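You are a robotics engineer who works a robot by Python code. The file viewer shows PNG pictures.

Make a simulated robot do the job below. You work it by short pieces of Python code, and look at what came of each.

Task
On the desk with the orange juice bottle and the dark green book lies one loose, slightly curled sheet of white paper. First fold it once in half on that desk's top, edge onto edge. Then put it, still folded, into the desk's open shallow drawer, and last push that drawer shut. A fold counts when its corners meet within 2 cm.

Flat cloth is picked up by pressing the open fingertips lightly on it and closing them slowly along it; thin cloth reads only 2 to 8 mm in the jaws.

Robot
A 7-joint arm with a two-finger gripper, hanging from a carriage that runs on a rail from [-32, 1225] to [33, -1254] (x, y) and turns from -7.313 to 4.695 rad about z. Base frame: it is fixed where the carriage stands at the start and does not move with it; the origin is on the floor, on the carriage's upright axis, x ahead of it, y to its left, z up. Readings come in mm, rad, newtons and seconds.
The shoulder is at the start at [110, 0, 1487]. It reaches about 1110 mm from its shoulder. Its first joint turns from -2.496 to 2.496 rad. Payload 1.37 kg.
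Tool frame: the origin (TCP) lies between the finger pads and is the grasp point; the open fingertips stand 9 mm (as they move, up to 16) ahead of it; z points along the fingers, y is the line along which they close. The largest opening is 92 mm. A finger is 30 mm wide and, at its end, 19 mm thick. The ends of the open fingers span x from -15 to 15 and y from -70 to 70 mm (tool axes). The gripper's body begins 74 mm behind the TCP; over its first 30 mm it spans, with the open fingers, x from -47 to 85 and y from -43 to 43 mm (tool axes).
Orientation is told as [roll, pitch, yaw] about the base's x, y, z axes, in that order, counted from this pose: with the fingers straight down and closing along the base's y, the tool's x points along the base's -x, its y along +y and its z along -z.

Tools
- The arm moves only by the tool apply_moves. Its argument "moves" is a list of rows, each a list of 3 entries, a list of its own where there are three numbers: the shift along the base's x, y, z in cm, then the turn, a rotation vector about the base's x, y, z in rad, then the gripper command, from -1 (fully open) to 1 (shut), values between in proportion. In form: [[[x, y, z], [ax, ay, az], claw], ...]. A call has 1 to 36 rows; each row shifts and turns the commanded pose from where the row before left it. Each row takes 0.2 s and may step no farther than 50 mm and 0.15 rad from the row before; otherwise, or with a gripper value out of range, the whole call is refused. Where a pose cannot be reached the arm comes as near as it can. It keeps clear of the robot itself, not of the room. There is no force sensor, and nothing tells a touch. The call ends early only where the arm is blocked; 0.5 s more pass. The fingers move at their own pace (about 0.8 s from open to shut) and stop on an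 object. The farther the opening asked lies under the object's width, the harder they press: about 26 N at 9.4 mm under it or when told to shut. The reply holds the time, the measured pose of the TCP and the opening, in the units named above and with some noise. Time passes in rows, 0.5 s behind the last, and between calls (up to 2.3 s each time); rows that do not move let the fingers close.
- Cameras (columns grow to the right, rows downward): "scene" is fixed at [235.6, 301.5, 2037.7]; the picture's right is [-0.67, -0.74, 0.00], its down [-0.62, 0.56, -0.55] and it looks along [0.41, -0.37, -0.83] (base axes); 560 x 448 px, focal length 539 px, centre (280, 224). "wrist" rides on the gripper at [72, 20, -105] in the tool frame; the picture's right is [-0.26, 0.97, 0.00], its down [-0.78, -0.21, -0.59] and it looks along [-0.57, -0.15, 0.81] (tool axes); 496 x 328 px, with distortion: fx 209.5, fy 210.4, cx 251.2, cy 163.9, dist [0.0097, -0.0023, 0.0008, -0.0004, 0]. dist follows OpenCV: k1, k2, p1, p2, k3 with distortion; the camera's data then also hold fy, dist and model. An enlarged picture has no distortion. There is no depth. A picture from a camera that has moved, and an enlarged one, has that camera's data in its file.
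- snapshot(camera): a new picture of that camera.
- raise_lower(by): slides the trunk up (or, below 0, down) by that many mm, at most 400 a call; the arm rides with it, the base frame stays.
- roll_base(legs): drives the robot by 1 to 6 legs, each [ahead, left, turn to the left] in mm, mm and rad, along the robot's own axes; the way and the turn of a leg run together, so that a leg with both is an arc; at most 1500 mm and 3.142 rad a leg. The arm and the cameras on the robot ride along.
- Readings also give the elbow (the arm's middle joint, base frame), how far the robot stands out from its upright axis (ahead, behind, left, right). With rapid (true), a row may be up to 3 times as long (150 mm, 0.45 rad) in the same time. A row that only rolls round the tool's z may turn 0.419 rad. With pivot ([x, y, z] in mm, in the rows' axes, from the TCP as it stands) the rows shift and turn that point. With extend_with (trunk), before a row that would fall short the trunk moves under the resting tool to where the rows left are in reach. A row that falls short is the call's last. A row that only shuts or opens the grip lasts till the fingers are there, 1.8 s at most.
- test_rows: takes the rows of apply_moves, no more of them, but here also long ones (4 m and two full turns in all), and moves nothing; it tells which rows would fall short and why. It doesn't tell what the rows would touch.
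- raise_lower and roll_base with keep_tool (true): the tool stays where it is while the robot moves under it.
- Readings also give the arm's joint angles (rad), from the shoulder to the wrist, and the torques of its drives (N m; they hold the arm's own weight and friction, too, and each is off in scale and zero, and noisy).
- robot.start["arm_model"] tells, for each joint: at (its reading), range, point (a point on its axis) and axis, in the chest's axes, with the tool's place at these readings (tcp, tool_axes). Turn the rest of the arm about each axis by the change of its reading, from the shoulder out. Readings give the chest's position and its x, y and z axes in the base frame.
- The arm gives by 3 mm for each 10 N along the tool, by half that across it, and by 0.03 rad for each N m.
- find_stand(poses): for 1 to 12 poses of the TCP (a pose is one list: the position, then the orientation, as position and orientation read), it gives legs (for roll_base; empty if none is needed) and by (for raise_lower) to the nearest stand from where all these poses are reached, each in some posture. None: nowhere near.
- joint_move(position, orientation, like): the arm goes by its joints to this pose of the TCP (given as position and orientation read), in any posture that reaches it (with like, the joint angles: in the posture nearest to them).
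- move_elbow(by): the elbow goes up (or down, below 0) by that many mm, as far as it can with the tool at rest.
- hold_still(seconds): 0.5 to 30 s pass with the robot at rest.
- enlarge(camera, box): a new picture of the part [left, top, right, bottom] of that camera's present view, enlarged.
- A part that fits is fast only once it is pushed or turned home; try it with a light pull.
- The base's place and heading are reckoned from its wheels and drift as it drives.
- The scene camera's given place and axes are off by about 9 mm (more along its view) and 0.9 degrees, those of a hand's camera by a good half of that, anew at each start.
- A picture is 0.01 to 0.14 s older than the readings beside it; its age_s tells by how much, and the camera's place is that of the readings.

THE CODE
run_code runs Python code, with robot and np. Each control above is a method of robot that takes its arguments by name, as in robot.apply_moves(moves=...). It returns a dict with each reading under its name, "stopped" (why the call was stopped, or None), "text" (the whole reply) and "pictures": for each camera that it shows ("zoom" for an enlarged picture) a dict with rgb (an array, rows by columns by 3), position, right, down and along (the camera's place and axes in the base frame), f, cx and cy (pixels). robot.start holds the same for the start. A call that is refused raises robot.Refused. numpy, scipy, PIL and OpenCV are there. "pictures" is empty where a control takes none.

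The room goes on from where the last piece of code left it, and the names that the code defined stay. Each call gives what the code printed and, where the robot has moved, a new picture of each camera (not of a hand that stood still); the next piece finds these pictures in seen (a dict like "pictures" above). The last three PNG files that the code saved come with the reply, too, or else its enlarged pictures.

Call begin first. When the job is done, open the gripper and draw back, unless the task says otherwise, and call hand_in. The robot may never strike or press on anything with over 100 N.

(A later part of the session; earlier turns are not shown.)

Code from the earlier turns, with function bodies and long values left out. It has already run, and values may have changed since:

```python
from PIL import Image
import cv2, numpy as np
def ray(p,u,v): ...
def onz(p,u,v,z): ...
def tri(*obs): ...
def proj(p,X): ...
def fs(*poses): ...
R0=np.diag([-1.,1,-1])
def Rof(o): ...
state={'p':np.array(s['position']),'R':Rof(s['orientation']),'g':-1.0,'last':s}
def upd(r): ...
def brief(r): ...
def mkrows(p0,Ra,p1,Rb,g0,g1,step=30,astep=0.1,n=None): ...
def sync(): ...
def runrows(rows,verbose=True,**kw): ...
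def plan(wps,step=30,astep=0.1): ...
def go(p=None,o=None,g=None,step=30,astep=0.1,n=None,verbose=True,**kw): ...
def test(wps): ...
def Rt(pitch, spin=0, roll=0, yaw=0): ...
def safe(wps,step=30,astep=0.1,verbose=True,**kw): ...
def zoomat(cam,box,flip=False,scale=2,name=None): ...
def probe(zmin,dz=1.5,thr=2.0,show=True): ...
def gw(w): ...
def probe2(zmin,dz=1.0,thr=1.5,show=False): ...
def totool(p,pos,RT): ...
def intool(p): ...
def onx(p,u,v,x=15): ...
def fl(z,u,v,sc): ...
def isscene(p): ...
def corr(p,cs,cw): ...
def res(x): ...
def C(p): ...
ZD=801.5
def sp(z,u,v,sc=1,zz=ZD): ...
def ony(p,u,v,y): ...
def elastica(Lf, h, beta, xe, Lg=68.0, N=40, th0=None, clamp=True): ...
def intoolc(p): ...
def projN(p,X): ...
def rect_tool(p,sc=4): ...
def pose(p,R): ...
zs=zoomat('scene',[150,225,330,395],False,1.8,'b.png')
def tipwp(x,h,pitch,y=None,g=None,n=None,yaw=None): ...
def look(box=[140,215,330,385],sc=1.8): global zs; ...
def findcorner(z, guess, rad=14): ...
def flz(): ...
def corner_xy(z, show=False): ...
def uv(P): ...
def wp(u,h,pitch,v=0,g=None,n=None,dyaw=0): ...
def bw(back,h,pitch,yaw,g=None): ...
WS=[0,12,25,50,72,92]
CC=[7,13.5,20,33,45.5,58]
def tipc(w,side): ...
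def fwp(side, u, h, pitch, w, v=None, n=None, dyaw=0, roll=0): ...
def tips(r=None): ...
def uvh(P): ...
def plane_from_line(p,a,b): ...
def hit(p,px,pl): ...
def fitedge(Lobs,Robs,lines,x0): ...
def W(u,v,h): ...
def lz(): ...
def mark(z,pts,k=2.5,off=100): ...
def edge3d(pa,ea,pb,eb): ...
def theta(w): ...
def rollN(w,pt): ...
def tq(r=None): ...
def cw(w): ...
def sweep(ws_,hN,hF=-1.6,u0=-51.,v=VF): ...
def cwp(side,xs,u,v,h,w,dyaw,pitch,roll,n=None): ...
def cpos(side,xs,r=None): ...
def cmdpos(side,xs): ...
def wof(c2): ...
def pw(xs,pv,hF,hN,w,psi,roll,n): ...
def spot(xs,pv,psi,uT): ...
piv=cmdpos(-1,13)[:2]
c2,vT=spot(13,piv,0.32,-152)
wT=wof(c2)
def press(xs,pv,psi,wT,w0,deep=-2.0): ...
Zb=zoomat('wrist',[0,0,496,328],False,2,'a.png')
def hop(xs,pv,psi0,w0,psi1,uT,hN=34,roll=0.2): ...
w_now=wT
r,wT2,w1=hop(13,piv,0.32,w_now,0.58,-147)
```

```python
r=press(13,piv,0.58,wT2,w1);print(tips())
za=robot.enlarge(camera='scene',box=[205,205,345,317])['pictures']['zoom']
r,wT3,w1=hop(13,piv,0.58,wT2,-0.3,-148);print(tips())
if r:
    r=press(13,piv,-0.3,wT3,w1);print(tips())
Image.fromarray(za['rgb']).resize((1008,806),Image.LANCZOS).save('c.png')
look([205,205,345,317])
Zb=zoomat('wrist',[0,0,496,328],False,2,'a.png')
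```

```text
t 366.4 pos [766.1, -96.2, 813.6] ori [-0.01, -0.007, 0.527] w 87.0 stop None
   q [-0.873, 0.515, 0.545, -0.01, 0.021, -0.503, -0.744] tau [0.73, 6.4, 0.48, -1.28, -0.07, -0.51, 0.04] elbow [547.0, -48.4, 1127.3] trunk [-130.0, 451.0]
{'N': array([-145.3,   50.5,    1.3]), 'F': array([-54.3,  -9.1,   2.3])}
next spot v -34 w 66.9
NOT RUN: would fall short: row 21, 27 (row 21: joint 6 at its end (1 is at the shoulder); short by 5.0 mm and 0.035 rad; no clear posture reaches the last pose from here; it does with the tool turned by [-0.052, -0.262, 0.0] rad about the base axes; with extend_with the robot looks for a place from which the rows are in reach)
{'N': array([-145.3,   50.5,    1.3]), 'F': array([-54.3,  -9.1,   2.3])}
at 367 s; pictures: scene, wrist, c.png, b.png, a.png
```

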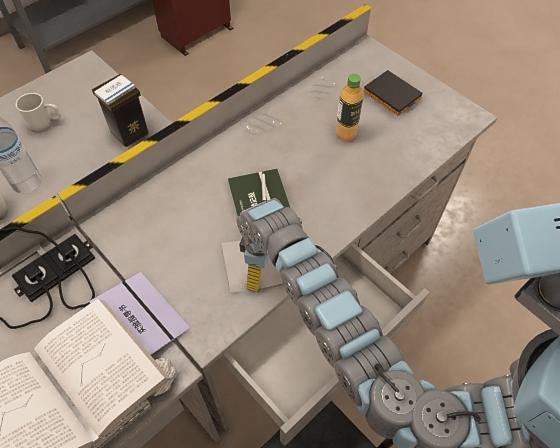

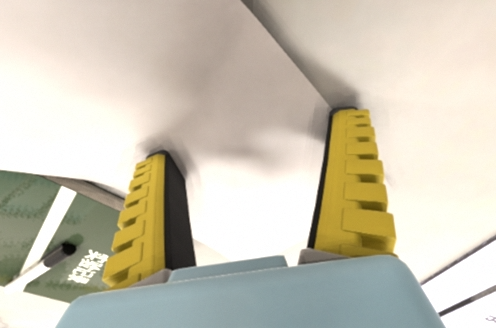

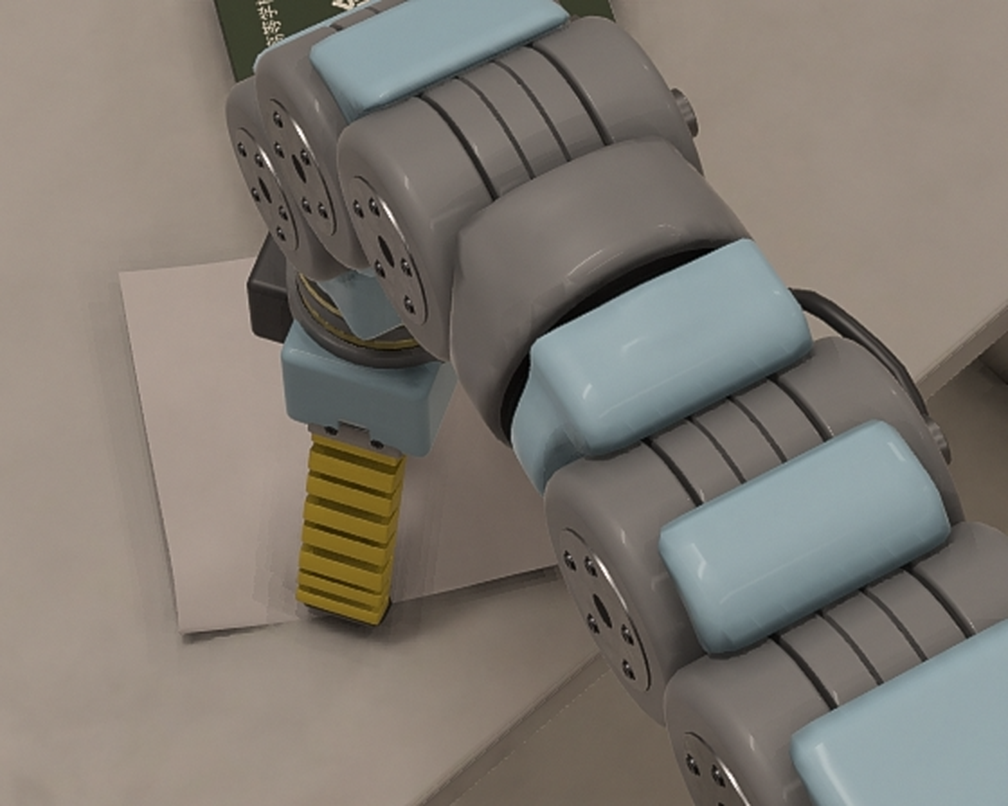

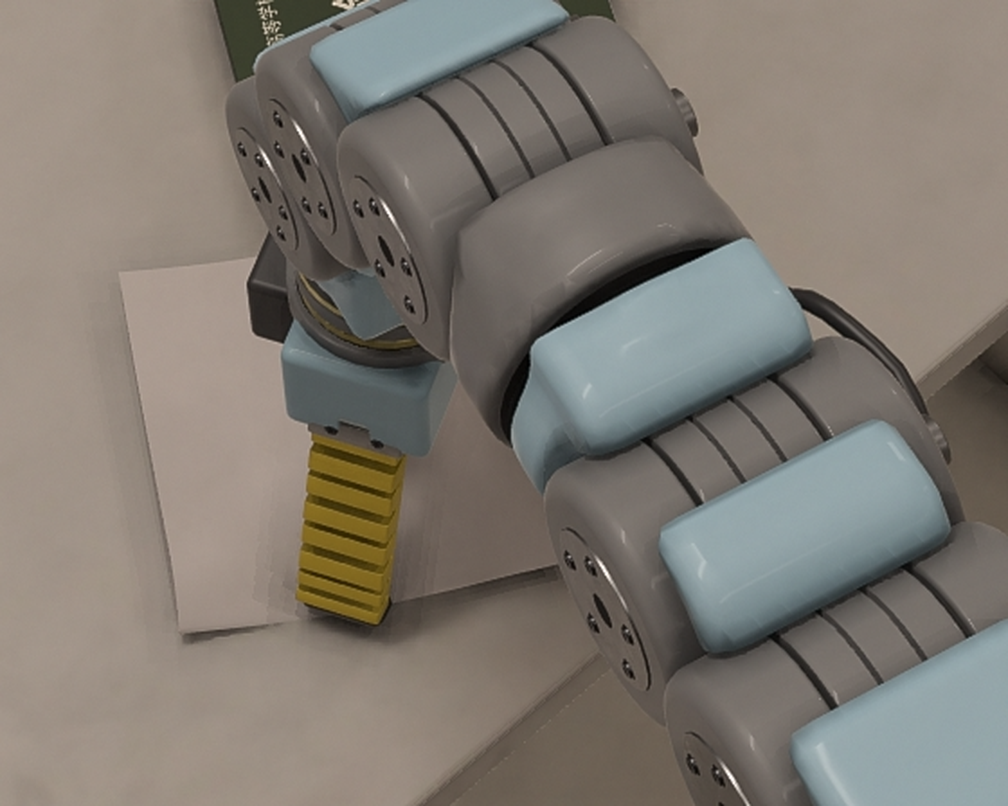

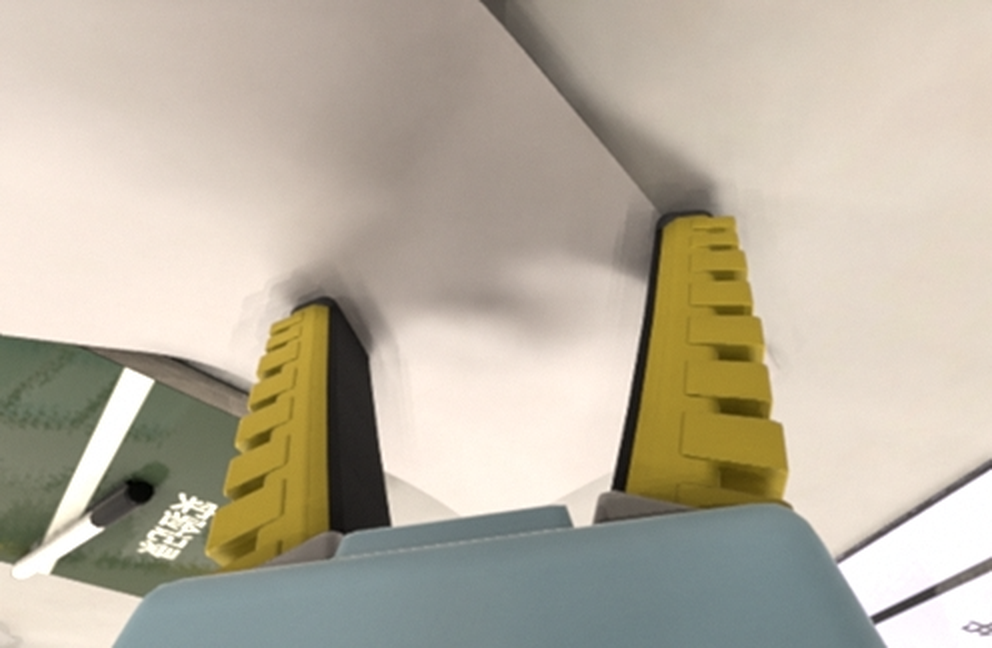

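```python
def hop(xs,pv,psi0,w0,psi1,uT,hN=27,roll=0.2,dw=6):
    c2,vT=spot(xs,pv,psi1,uT);wT=min(wof(c2),92);w1=wT-dw
    if abs(w1-w0)<3.2: w1=w0
    print('next spot v',round(vT),'w',round(wT,1))
    k=max(2,int(abs(psi1-psi0)/0.08)+1)
    ws=[pw(xs,pv,-1,3,w0,psi0,0,2),pw(xs,pv,-1,hN-6,w0,psi0,0,3),pw(xs,pv,5,hN,w0,psi0,roll,3),pw(xs,pv,5,hN,w0,psi1,roll,k)]
    m=max(1,int(abs(w1-w0)/4.5))
    ws+=[pw(xs,pv,5,hN,w1,psi1,roll,m),(None,None,None,1),pw(xs,pv,-1,hN-6,w1,psi1,0,4)]
    return safe(ws),wT,w1
def press(xs,pv,psi,wT,w0,deep=-2.0):
    ws=[pw(xs,pv,-1,12,w0,psi,0,2),pw(xs,pv,-1,8,wT,psi,0,1),pw(xs,pv,-1,2,wT,psi,0,2),pw(xs,pv,-0.5,deep,wT,psi,0,2),(None,None,None,2)]
    return safe(ws)
r,wT3,w1=hop(13,piv,0.58,wT2,-0.3,-149);print(tips())
za=robot.enlarge(camera='scene',box=[205,205,345,317])['pictures']['zoom']
if r:
    r=press(13,piv,-0.3,wT3,w1);print(tips())
Image.fromarray(za['rgb']).resize((1008,806),Image.LANCZOS).save('c.png')
Zb=zoomat('wrist',[0,0,496,328],False,2,'a.png')
```

```text
next spot v -35 w 67.8
t 372.9 pos [748.1, -131.7, 827.0] ori [0.277, -0.008, 1.401] w 61.9 stop None
   q [-0.291, 0.55, 0.216, -0.058, -0.016, -0.564, -1.536] tau [0.68, 9.1, 0.49, -0.91, -0.26, -0.79, 0.01] elbow [608.8, -118.8, 1163.9] trunk [-150.0, 431.0]
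{'N': array([-138.4,  -30.7,   22.3]), 'F': array([-66.1,  -8.6,   0.8])}
t 374.8 pos [741.4, -130.3, 815.7] ori [-0.007, 0.0, 1.4] w 69.0 stop None
   q [-0.89, 0.6, 0.62, -0.087, -0.22, -0.431, -1.684] tau [1.39, 4.76, -1.61, -1.03, 0.02, 0.33, 0.02] elbow [538.6, -69.7, 1166.6] trunk [-161.0, 420.0]
{'N': array([-148.1,  -33.3,    0.5]), 'F': array([-65.1,  -8.3,   1.1])}
at 375 s; pictures: scene, wrist, c.png, a.png
```

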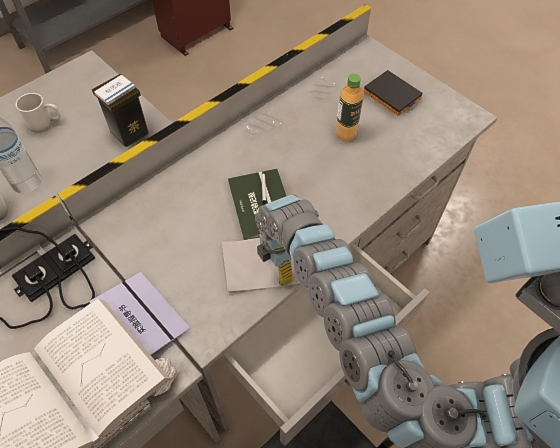

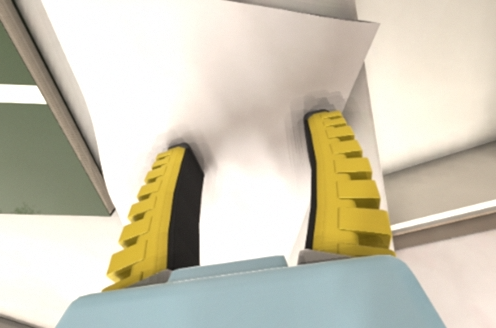

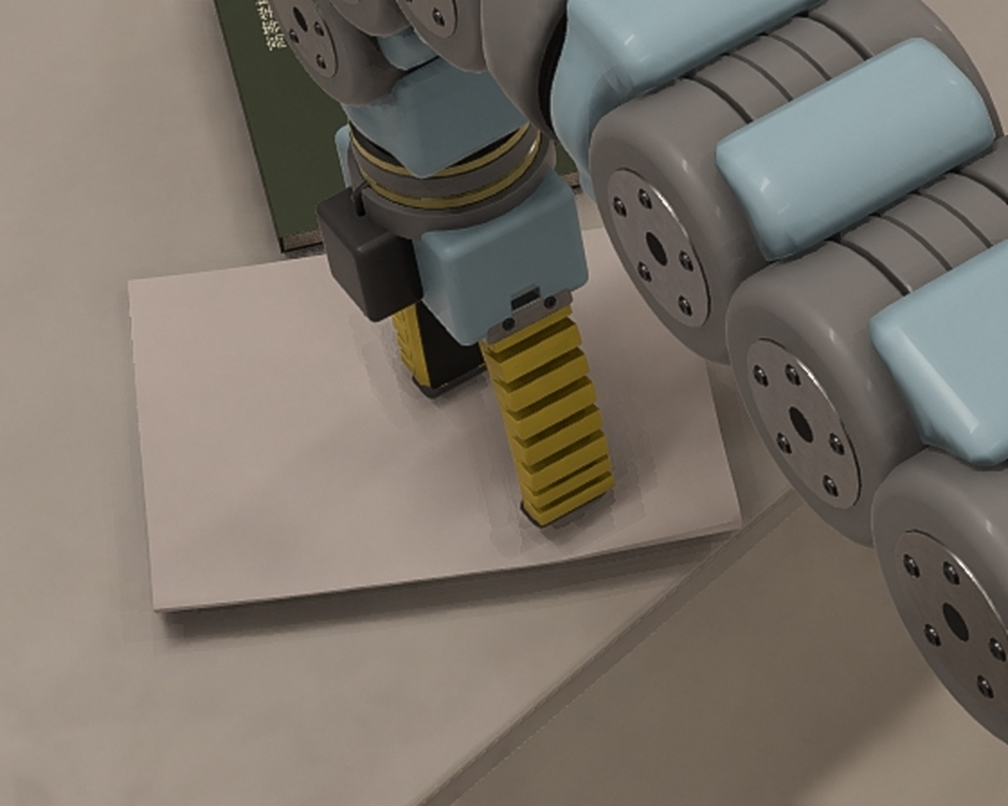

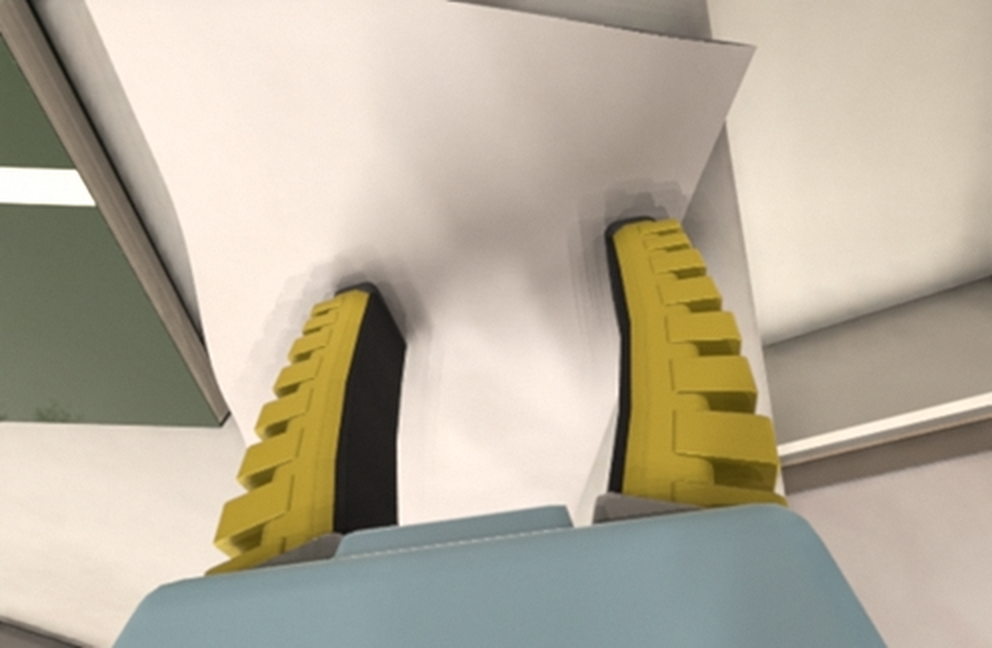

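```python
for c in ((755,46),(725,120),(685,215),(612,430),(578,520)): print('fold',uvh(sp(Zb,*c,2,ZD+3)))
print('desk edge',uvh(sp(Zb,712,40,2,ZD)),uvh(sp(Zb,745,240,2,ZD)))
print('open edge',uvh(sp(Zb,88,2,2,ZD+8)),uvh(sp(Zb,200,320,2,ZD+3)))
look([205,205,345,317])
```

```text
fold [-164.6  -89.6    3. ]
fold [-163.2  -74.     3. ]
fold [-160.6  -49.     3. ]
fold [-158.    45.7    3. ]
fold [-154.3  118.3    3. ]
desk edge [-155.6  -90.2    0. ] [-182.6  -40.7    0. ]
open edge [-18.9 -92.3   8. ] [-5.4 -5.   3. ]
at 375 s; pictures: b.png
```

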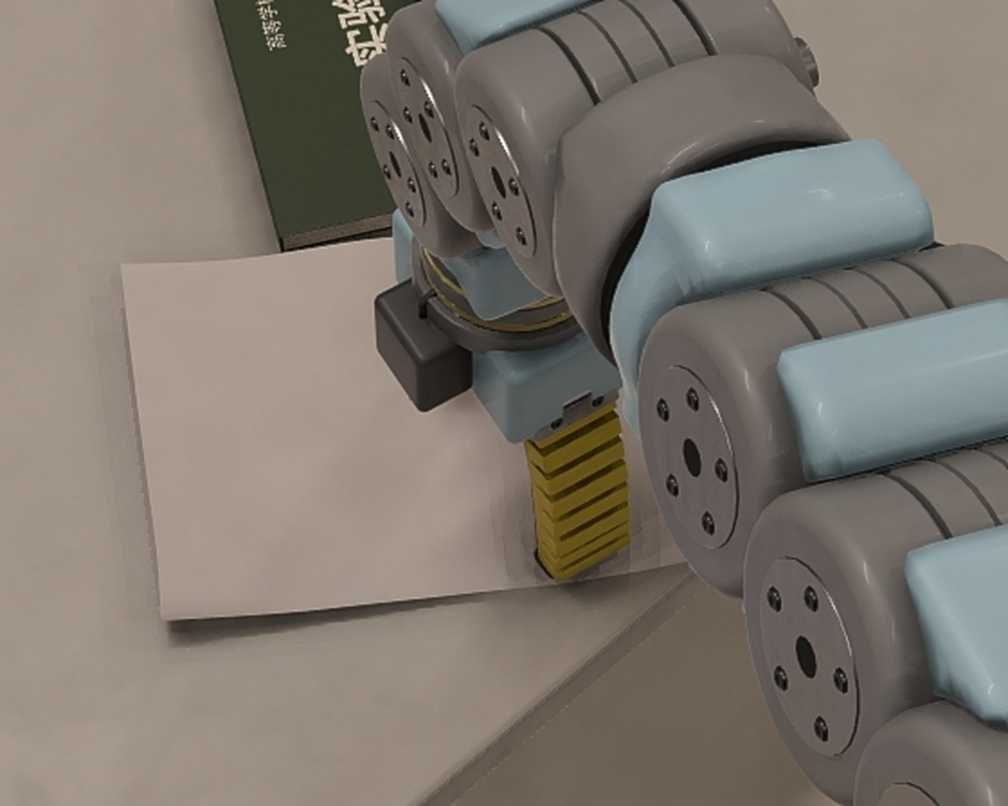

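```python
r,wT4,w1=hop(13,piv,-0.3,wT3,-0.56,-155,hN=25);print(tips())
if r:
    r=press(13,piv,-0.56,wT4,w1);print(tips())
    r=safe([pw(13,piv,12,14,wT4,-0.56,0,4)],verbose=False)
    za=robot.enlarge(camera='scene',box=[205,205,345,317])['pictures']['zoom']
    r=safe([pw(13,piv,35,30,wT4,-0.56,0,6)]);print(tips())
    Image.fromarray(za['rgb']).resize((1008,806),Image.LANCZOS).save('c.png')
look([205,205,345,317])
Zb=zoomat('wrist',[0,0,496,328],False,2,'a.png')
```

```text
next spot v -64 w 79.8
t 378.8 pos [737.7, -140.9, 824.4] ori [0.208, -0.006, 1.664] w 73.9 stop None
   q [-0.597, 0.569, 0.415, -0.059, -0.159, -0.543, -1.876] tau [1.32, 6.16, 0.06, -0.67, -0.68, -0.38, 0.01] elbow [584.3, -90.7, 1160.3] trunk [-153.0, 428.0]
{'N': array([-144.8,  -56.6,   19.8]), 'F': array([-68.1,  -8.7,   0.7])}
t 382.7 pos [733.4, -144.0, 813.6] ori [0.002, -0.004, 1.661] w 79.2 stop None
   q [-0.883, 0.663, 0.651, -0.105, -0.419, -0.433, -1.932] tau [-0.33, 6.07, -3.61, 13.14, 0.32, -5.84, -0.09] elbow [535.4, -89.0, 1168.3] trunk [-143.0, 438.0]
{'N': array([-149.8,  -62.7,    0.4]), 'F': array([-65.6, -10.6,   0.2])}
NOT RUN: would fall short: row 2, 4, 6 (row 2: joint 2, 3 at its end (1 is at the shoulder); short by 4.0 mm and 0.017 rad; another posture of the arm reaches the last pose; with extend_with the robot looks for a place from which the rows are in reach)
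{'N': array([-155.4,  -63.8,   15.2]), 'F': array([-70.8, -11.4,  13.1])}
at 385 s; pictures: scene, wrist, c.png, b.png, a.png
```

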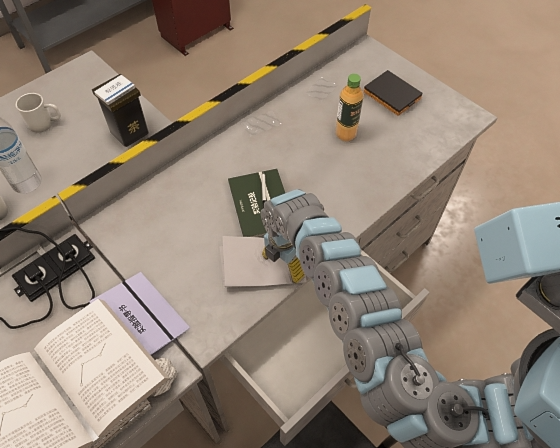

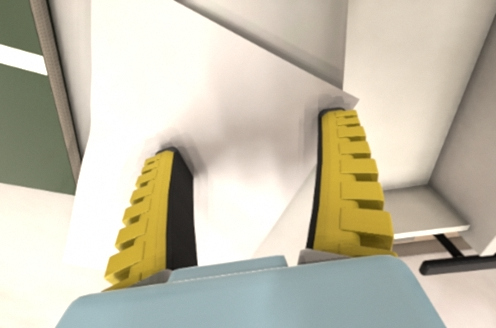

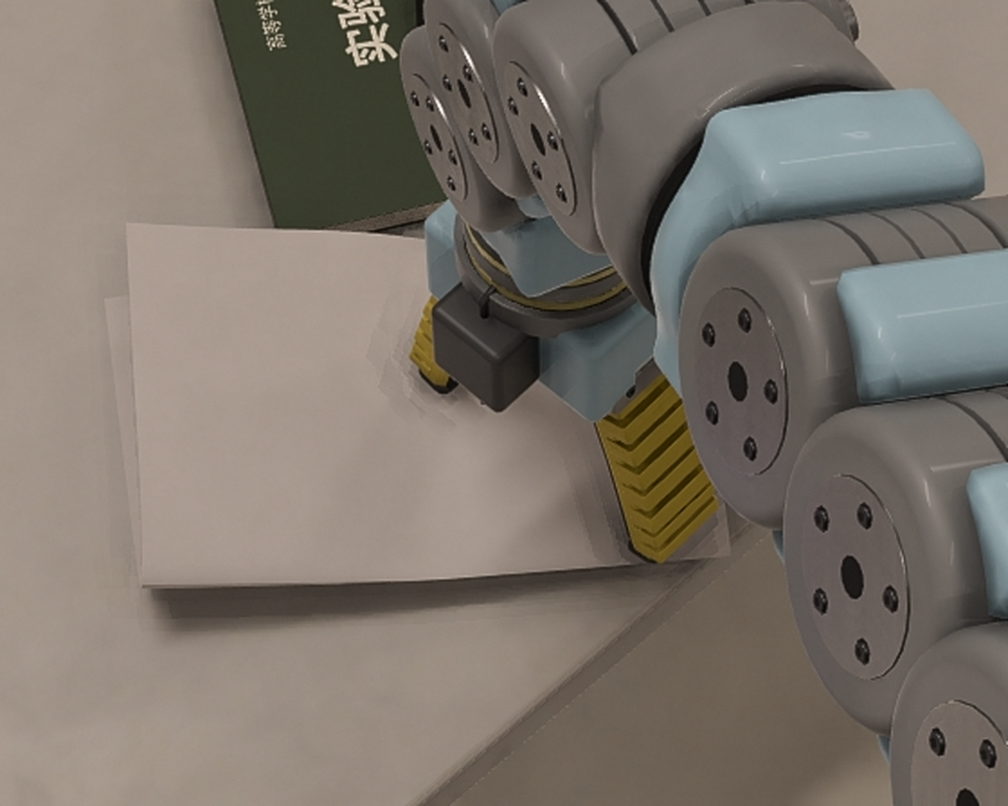

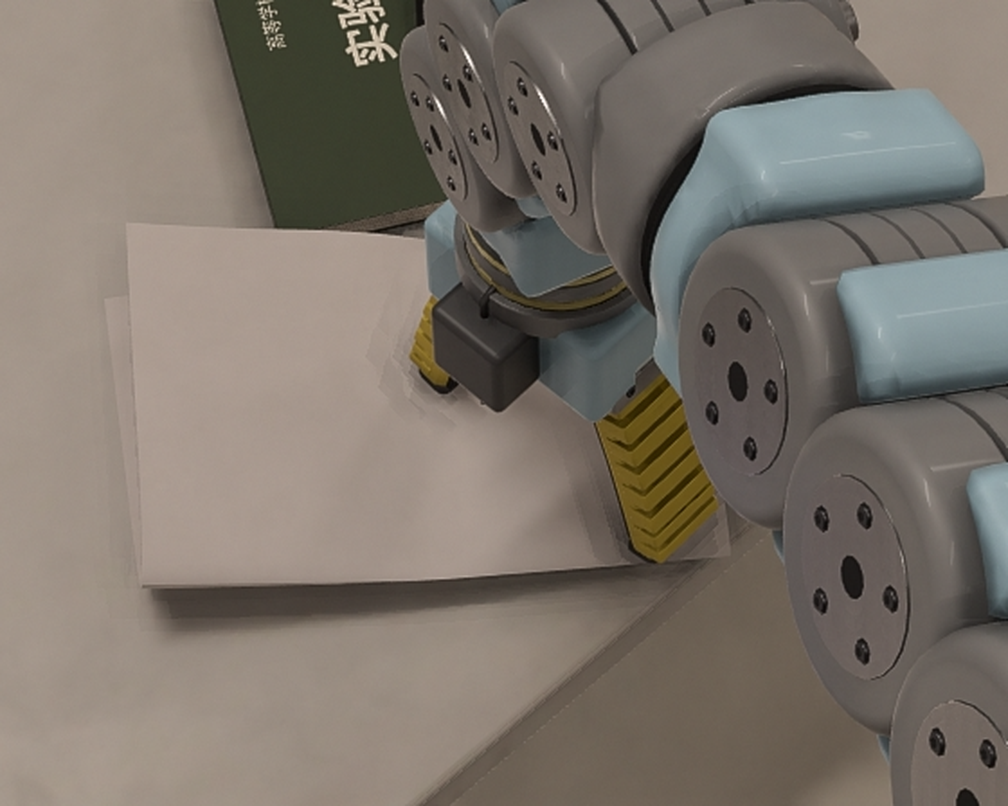

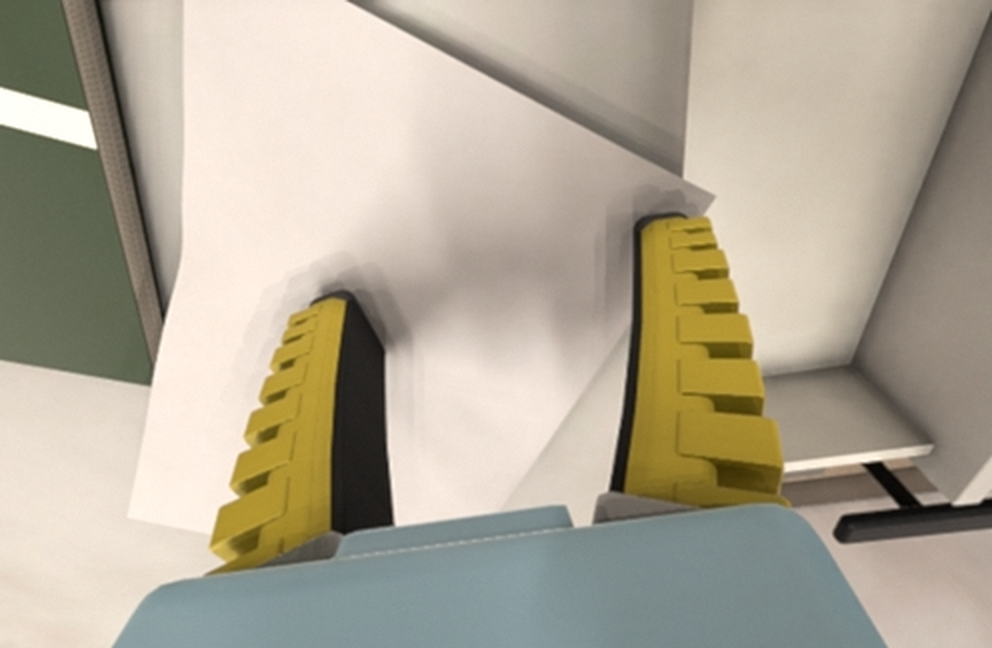

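```python
g_=state['g']
r=upd(robot.raise_lower(by=110,keep_tool=True));brief(r)
r=upd(robot.move_elbow(by=-130));brief(r);sync();state['g']=g_
print(tips())
r=safe([pw(13,piv,40,32,wT4,-0.56,0,6)]);print(tips())
look([205,205,345,317])
Zb=zoomat('wrist',[0,0,496,328],False,2,'a.png')
```

```text
t 387.2 pos [728.3, -142.7, 827.1] ori [0.021, -0.008, 1.664] w 79.6 stop None
   q [-0.653, 0.555, 0.482, -0.152, -0.091, -0.347, -1.923] tau [0.19, 11.86, -0.69, 4.55, -0.17, -0.04, 0.01] elbow [564.1, -101.1, 1224.2] trunk [-263.0, 318.0]
t 390.2 pos [728.0, -142.8, 827.1] ori [0.021, -0.008, 1.664] w 79.6 stop None
   q [-0.71, 0.29, 0.51, 0.161, 0.599, -0.593, -1.717] tau [1.17, 11.27, 7.28, 4.65, 0.0, -0.01, -0.03] elbow [503.8, -130.7, 1098.7] trunk [-263.0, 318.0]
{'N': array([-155.4,  -64.3,   14.9]), 'F': array([-71. , -11.7,  12.8])}
t 391.9 pos [729.6, -140.6, 847.6] ori [-0.081, 0.003, 1.667] w 79.6 stop None
   q [-0.641, 0.229, 0.532, 0.25, 0.794, -0.607, -1.553] tau [1.22, 10.39, 7.9, 4.24, -0.13, 0.02, -0.01] elbow [481.7, -171.3, 1090.5] trunk [-263.0, 318.0]
{'N': array([-154.2,  -61.5,   30.4]), 'F': array([-70.2,  -8.7,  38.4])}
at 392 s; pictures: scene, wrist, b.png, a.png
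```

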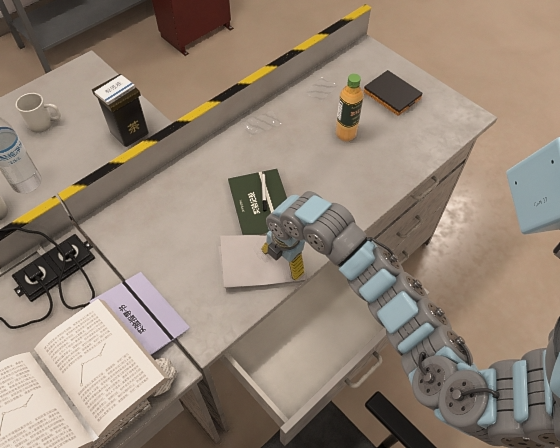

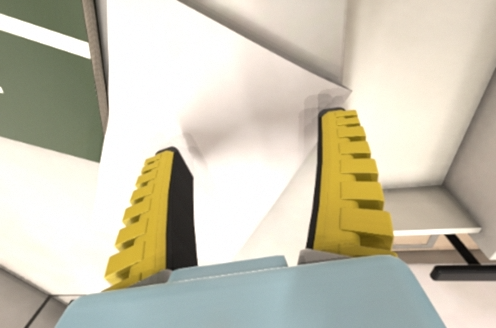

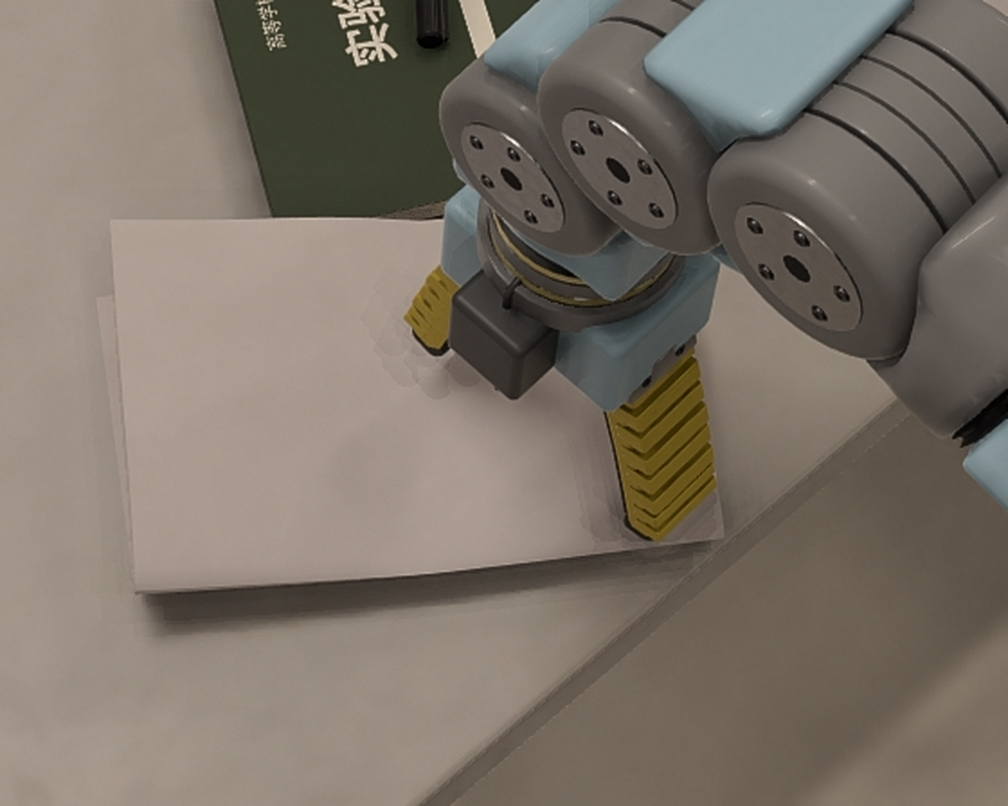

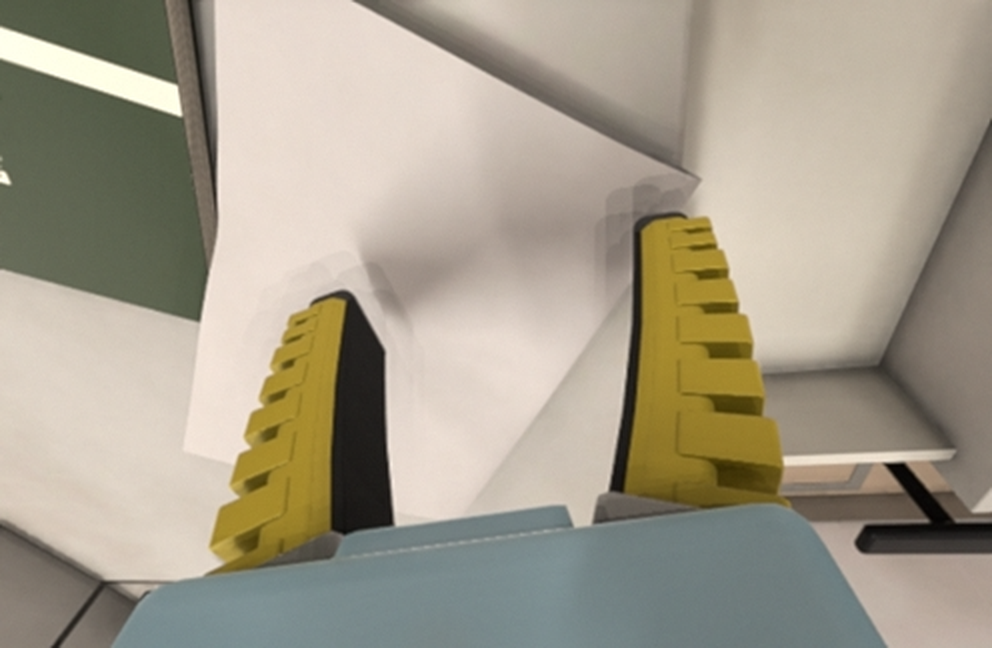

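```python
p=state['p'].copy()
r=safe([(p+[0,0,50],None)],step=10,verbose=False)
r=safe([([700,-260,920],Rt(-0.35,np.pi/2),-1)])
look([205,205,325,301])
Ze=zoomat('wrist',[100,60,400,260],True,2.2,'a.png')
```

```text
t 395.0 pos [699.4, -258.5, 919.0] ori [-0.343, 0.0, 1.571] w 91.9 stop None
   q [-0.15, 0.175, 0.59, 0.421, 1.15, -0.599, -1.339] tau [0.51, 11.53, 5.63, 2.55, -0.32, 0.44, 0.0] elbow [402.6, -311.2, 1093.6] trunk [-243.0, 338.0]
at 395 s; pictures: scene, wrist, b.png, a.png
```

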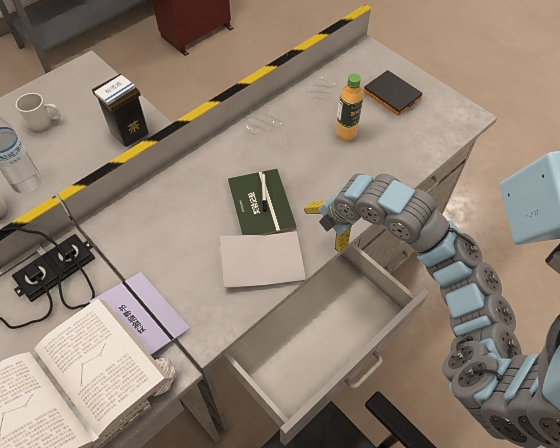

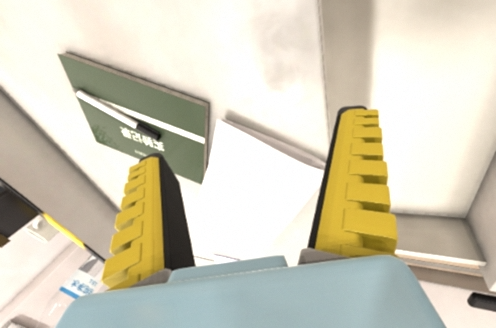

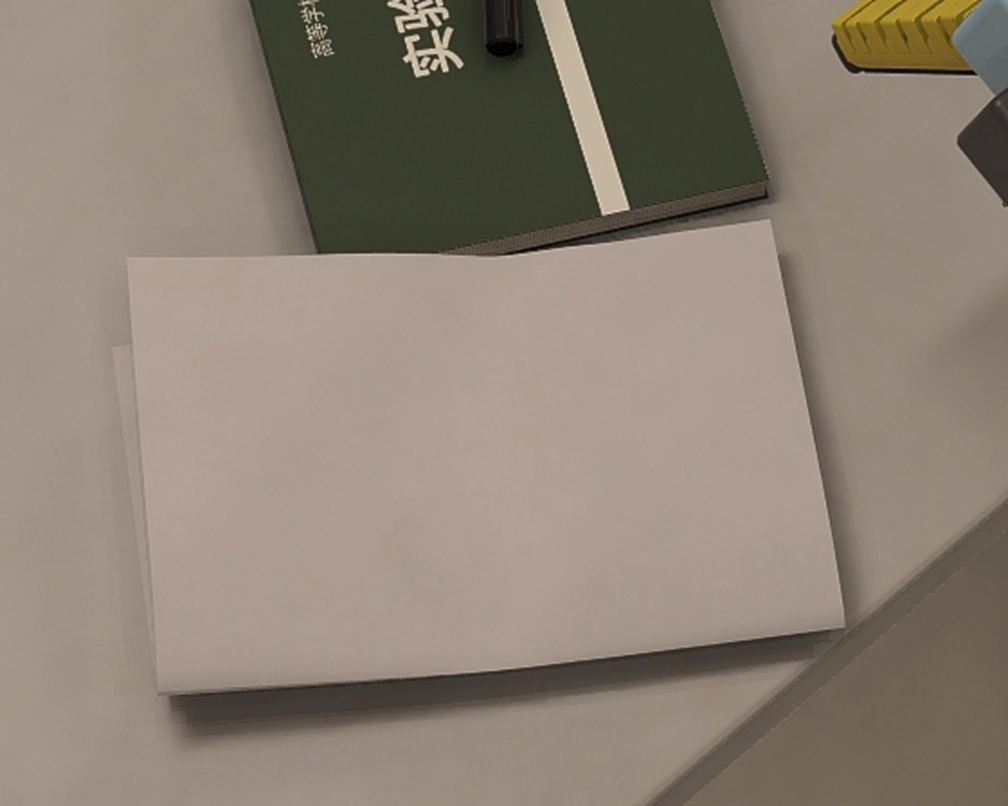

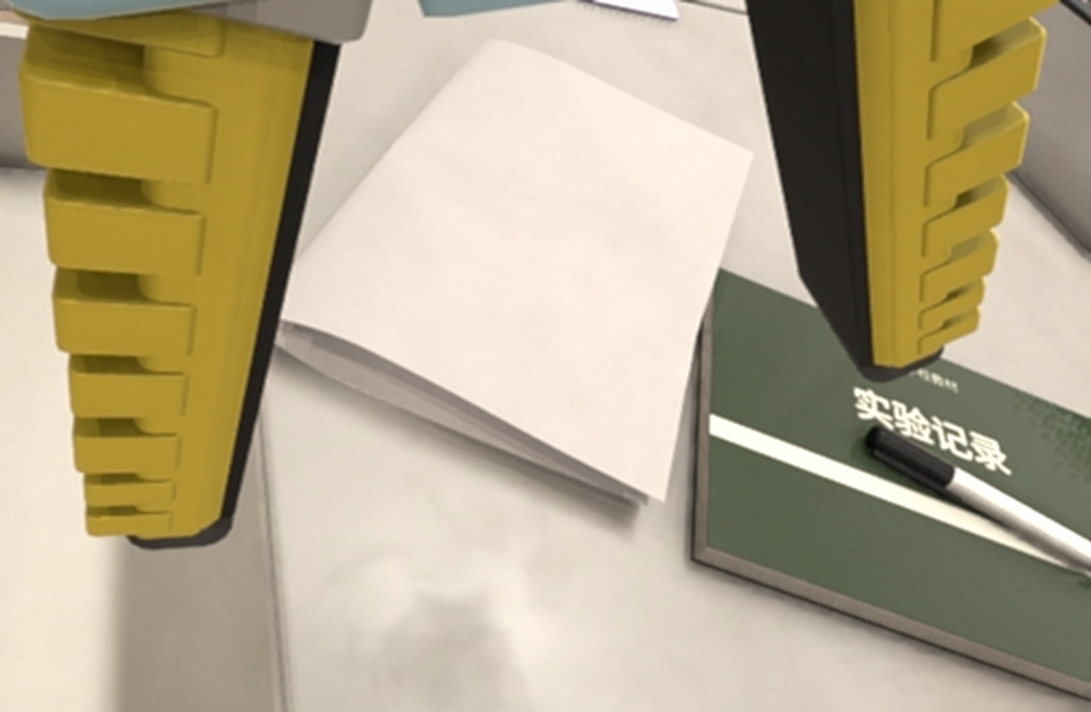

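```python
Lf_,e=tri((C(zs),127/1.8,257/1.8),(C(Ze),*fl(Ze,753,154,2.2)));Ll=sp(zs,112,347,1.8);print('flap L',uvh(Lf_),e,'lower L',uvh(Ll),np.linalg.norm(Lf_-Ll))
Rf_,e=tri((C(zs),770/1.8,219/1.8),(C(Ze),*fl(Ze,664,502,2.2)));print('flap R',uvh(Rf_),e,'lower R',[uvh(sp(Ze,*fl(Ze,648,504,2.2),1,ZD+h)) for h in (4,8,12)])
FLf,e=tri((C(zs),158/1.8,692/1.8),(C(Ze),*fl(Ze,488,42,2.2)));print('fold L',uvh(FLf),FLf,e)
FRf,e=tri((C(zs),845/1.8,628/1.8),(C(Ze),*fl(Ze,278,325,2.2)));print('fold R',uvh(FRf),FRf,e)
print(Ll,Rf_)
```

```text
flap L [  6.1 103.4  38.7] [0.6, 0.6] lower L [ -2.1 113.5   0. ] 40.84595315307107
flap R [-18.3 -99.4  17.3] [0.9, 0.9] lower R [array([-17.4, -92.3,   4. ]), array([-19. , -95.2,   8. ]), array([-20.7, -98.1,  12. ])]
fold L [-137.3  124.6   26.5] [779.1  13.4 828. ] [1.7, 1.7]
fold R [-158.2  -81.3    7.9] [ 668.3 -161.3  809.4] [4.1, 4.1]
[895.  -57.  801.5] [ 785.2 -240.1  818.8]
at 395 s; pictures: none, as the robot has not moved
```

```python
py=-0.568;pp=np.array([761.,-98.])
r=safe([([740,-170,900],Rt(-0.25,np.pi/4,yaw=py/2)),([pp[0],pp[1],880],Rt(-0.15,0,yaw=py))],astep=0.13,verbose=False)
r=upd(robot.raise_lower(by=-40,keep_tool=True));sync()
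print(test([([pp[0],pp[1],811],Rt(-0.12,0,yaw=py)),([735,-10,811],Rt(-0.12,0,yaw=0)),([735,-10,850],None)]))
r=safe([([pp[0],pp[1],819],Rt(-0.12,0,yaw=py))],step=8)
L=probe2(808);print(L[-3:])
look([205,205,345,317])
```

```text
every row is in reach
t 402.4 pos [759.4, -99.1, 819.0] ori [0.003, -0.117, -0.568] w 91.9 stop None
   q [-0.719, 0.283, 0.487, 0.218, 0.545, -0.607, 0.668] tau [0.81, 12.09, 6.89, 4.41, -0.11, 0.08, 0.08] elbow [507.4, -106.5, 1056.4] trunk [-211.0, 370.0]
[[812.  812.7  11.5   4.1   6.8]
 [811.  812.5  11.2   4.    6.6]
 [810.  812.1   7.5   0.6   5.5]]
at 406 s; pictures: scene, wrist, b.png
```

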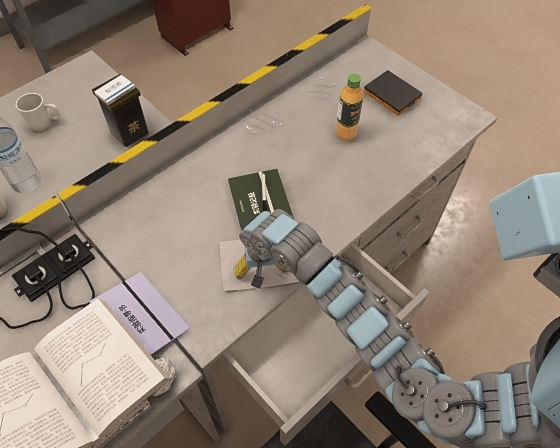

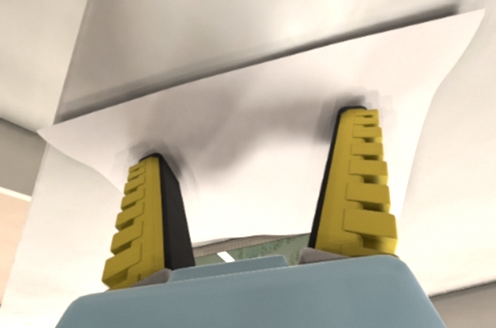

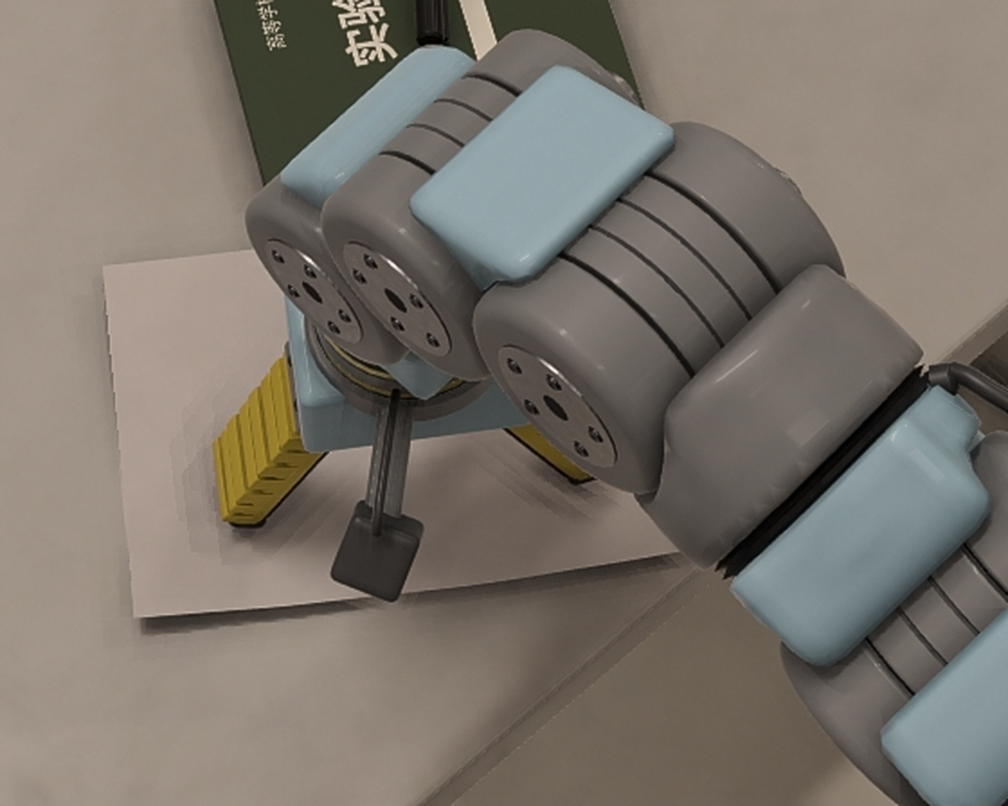

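```python
z0=state['p'][2]+0.4
r=safe([([pp[0]-10,pp[1]+6,z0],None),([737,-10,z0],Rt(-0.12,0,yaw=0))],step=6,astep=0.04)
r=safe([([737,-10,860],Rt(-0.15,0))],step=10,verbose=False)
r=safe([([660,-10,870],Rt(-0.45,0))],verbose=False)
Zf=zoomat('wrist',[60,20,440,271],True,2.3,'a.png')
```

```text
t 410.4 pos [736.2, -9.1, 812.3] ori [0.0, -0.123, -0.001] w 91.9 stop None
   q [-0.761, 0.25, 0.466, 0.271, 0.653, -0.621, 0.325] tau [0.79, 10.43, 5.8, 1.47, 0.05, -0.62, -0.03] elbow [492.7, -81.2, 1037.6] trunk [-211.0, 370.0]
at 413 s; pictures: scene, wrist, a.png
```

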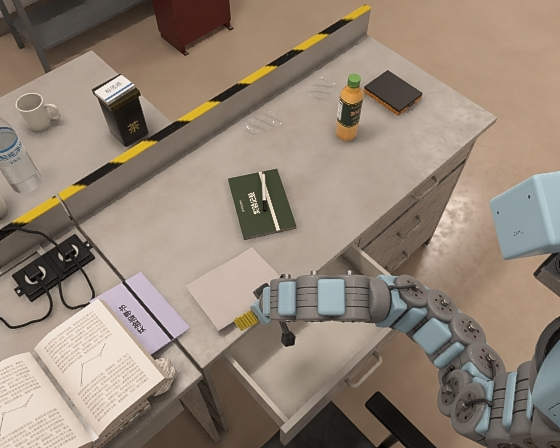

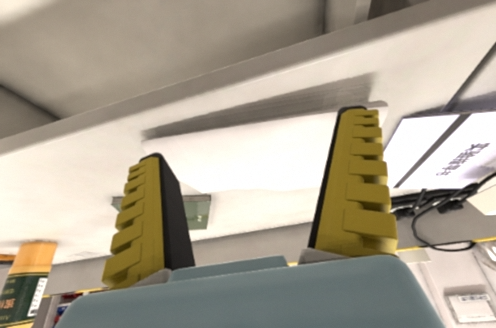

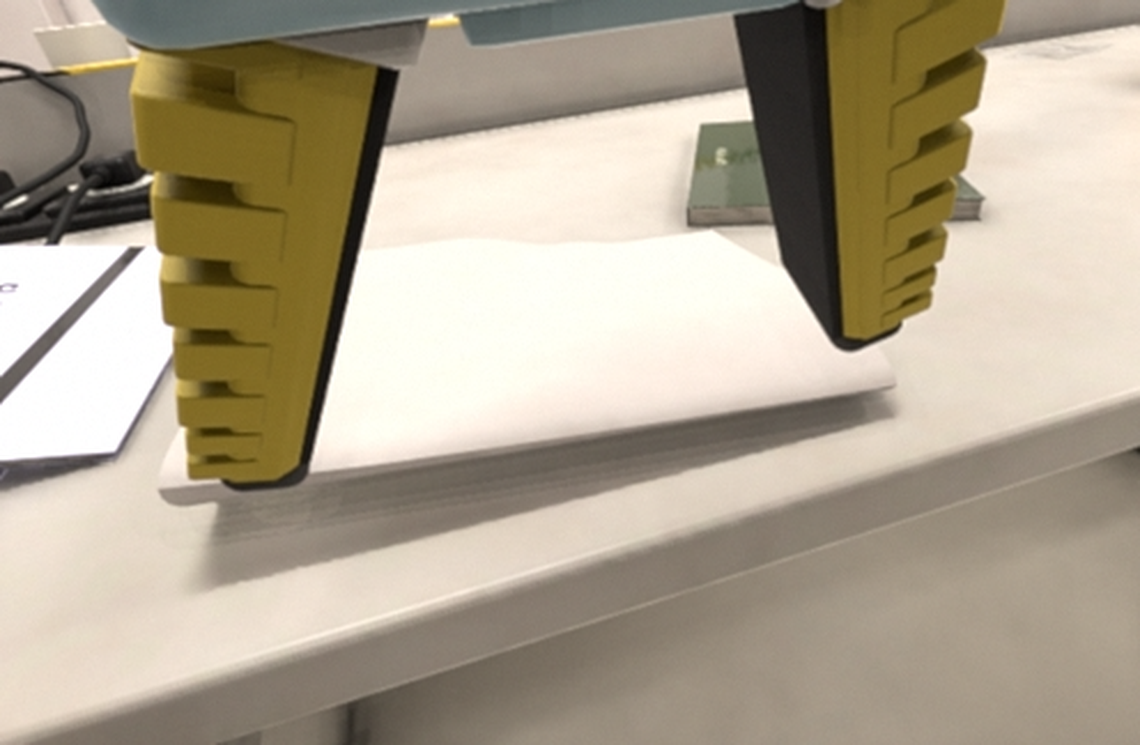

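```python
r=safe([([680,-120,890],Rt(-0.4,np.pi/4)),([750,-200,860],Rt(-0.2,np.pi/2,roll=0.3))],astep=0.13,verbose=False)
look([170,225,300,345])
Ze=zoomat('wrist',[130,80,380,245],True,2.2,'a.png')
```

```text
at 416 s; pictures: scene, wrist, b.png, a.png
```

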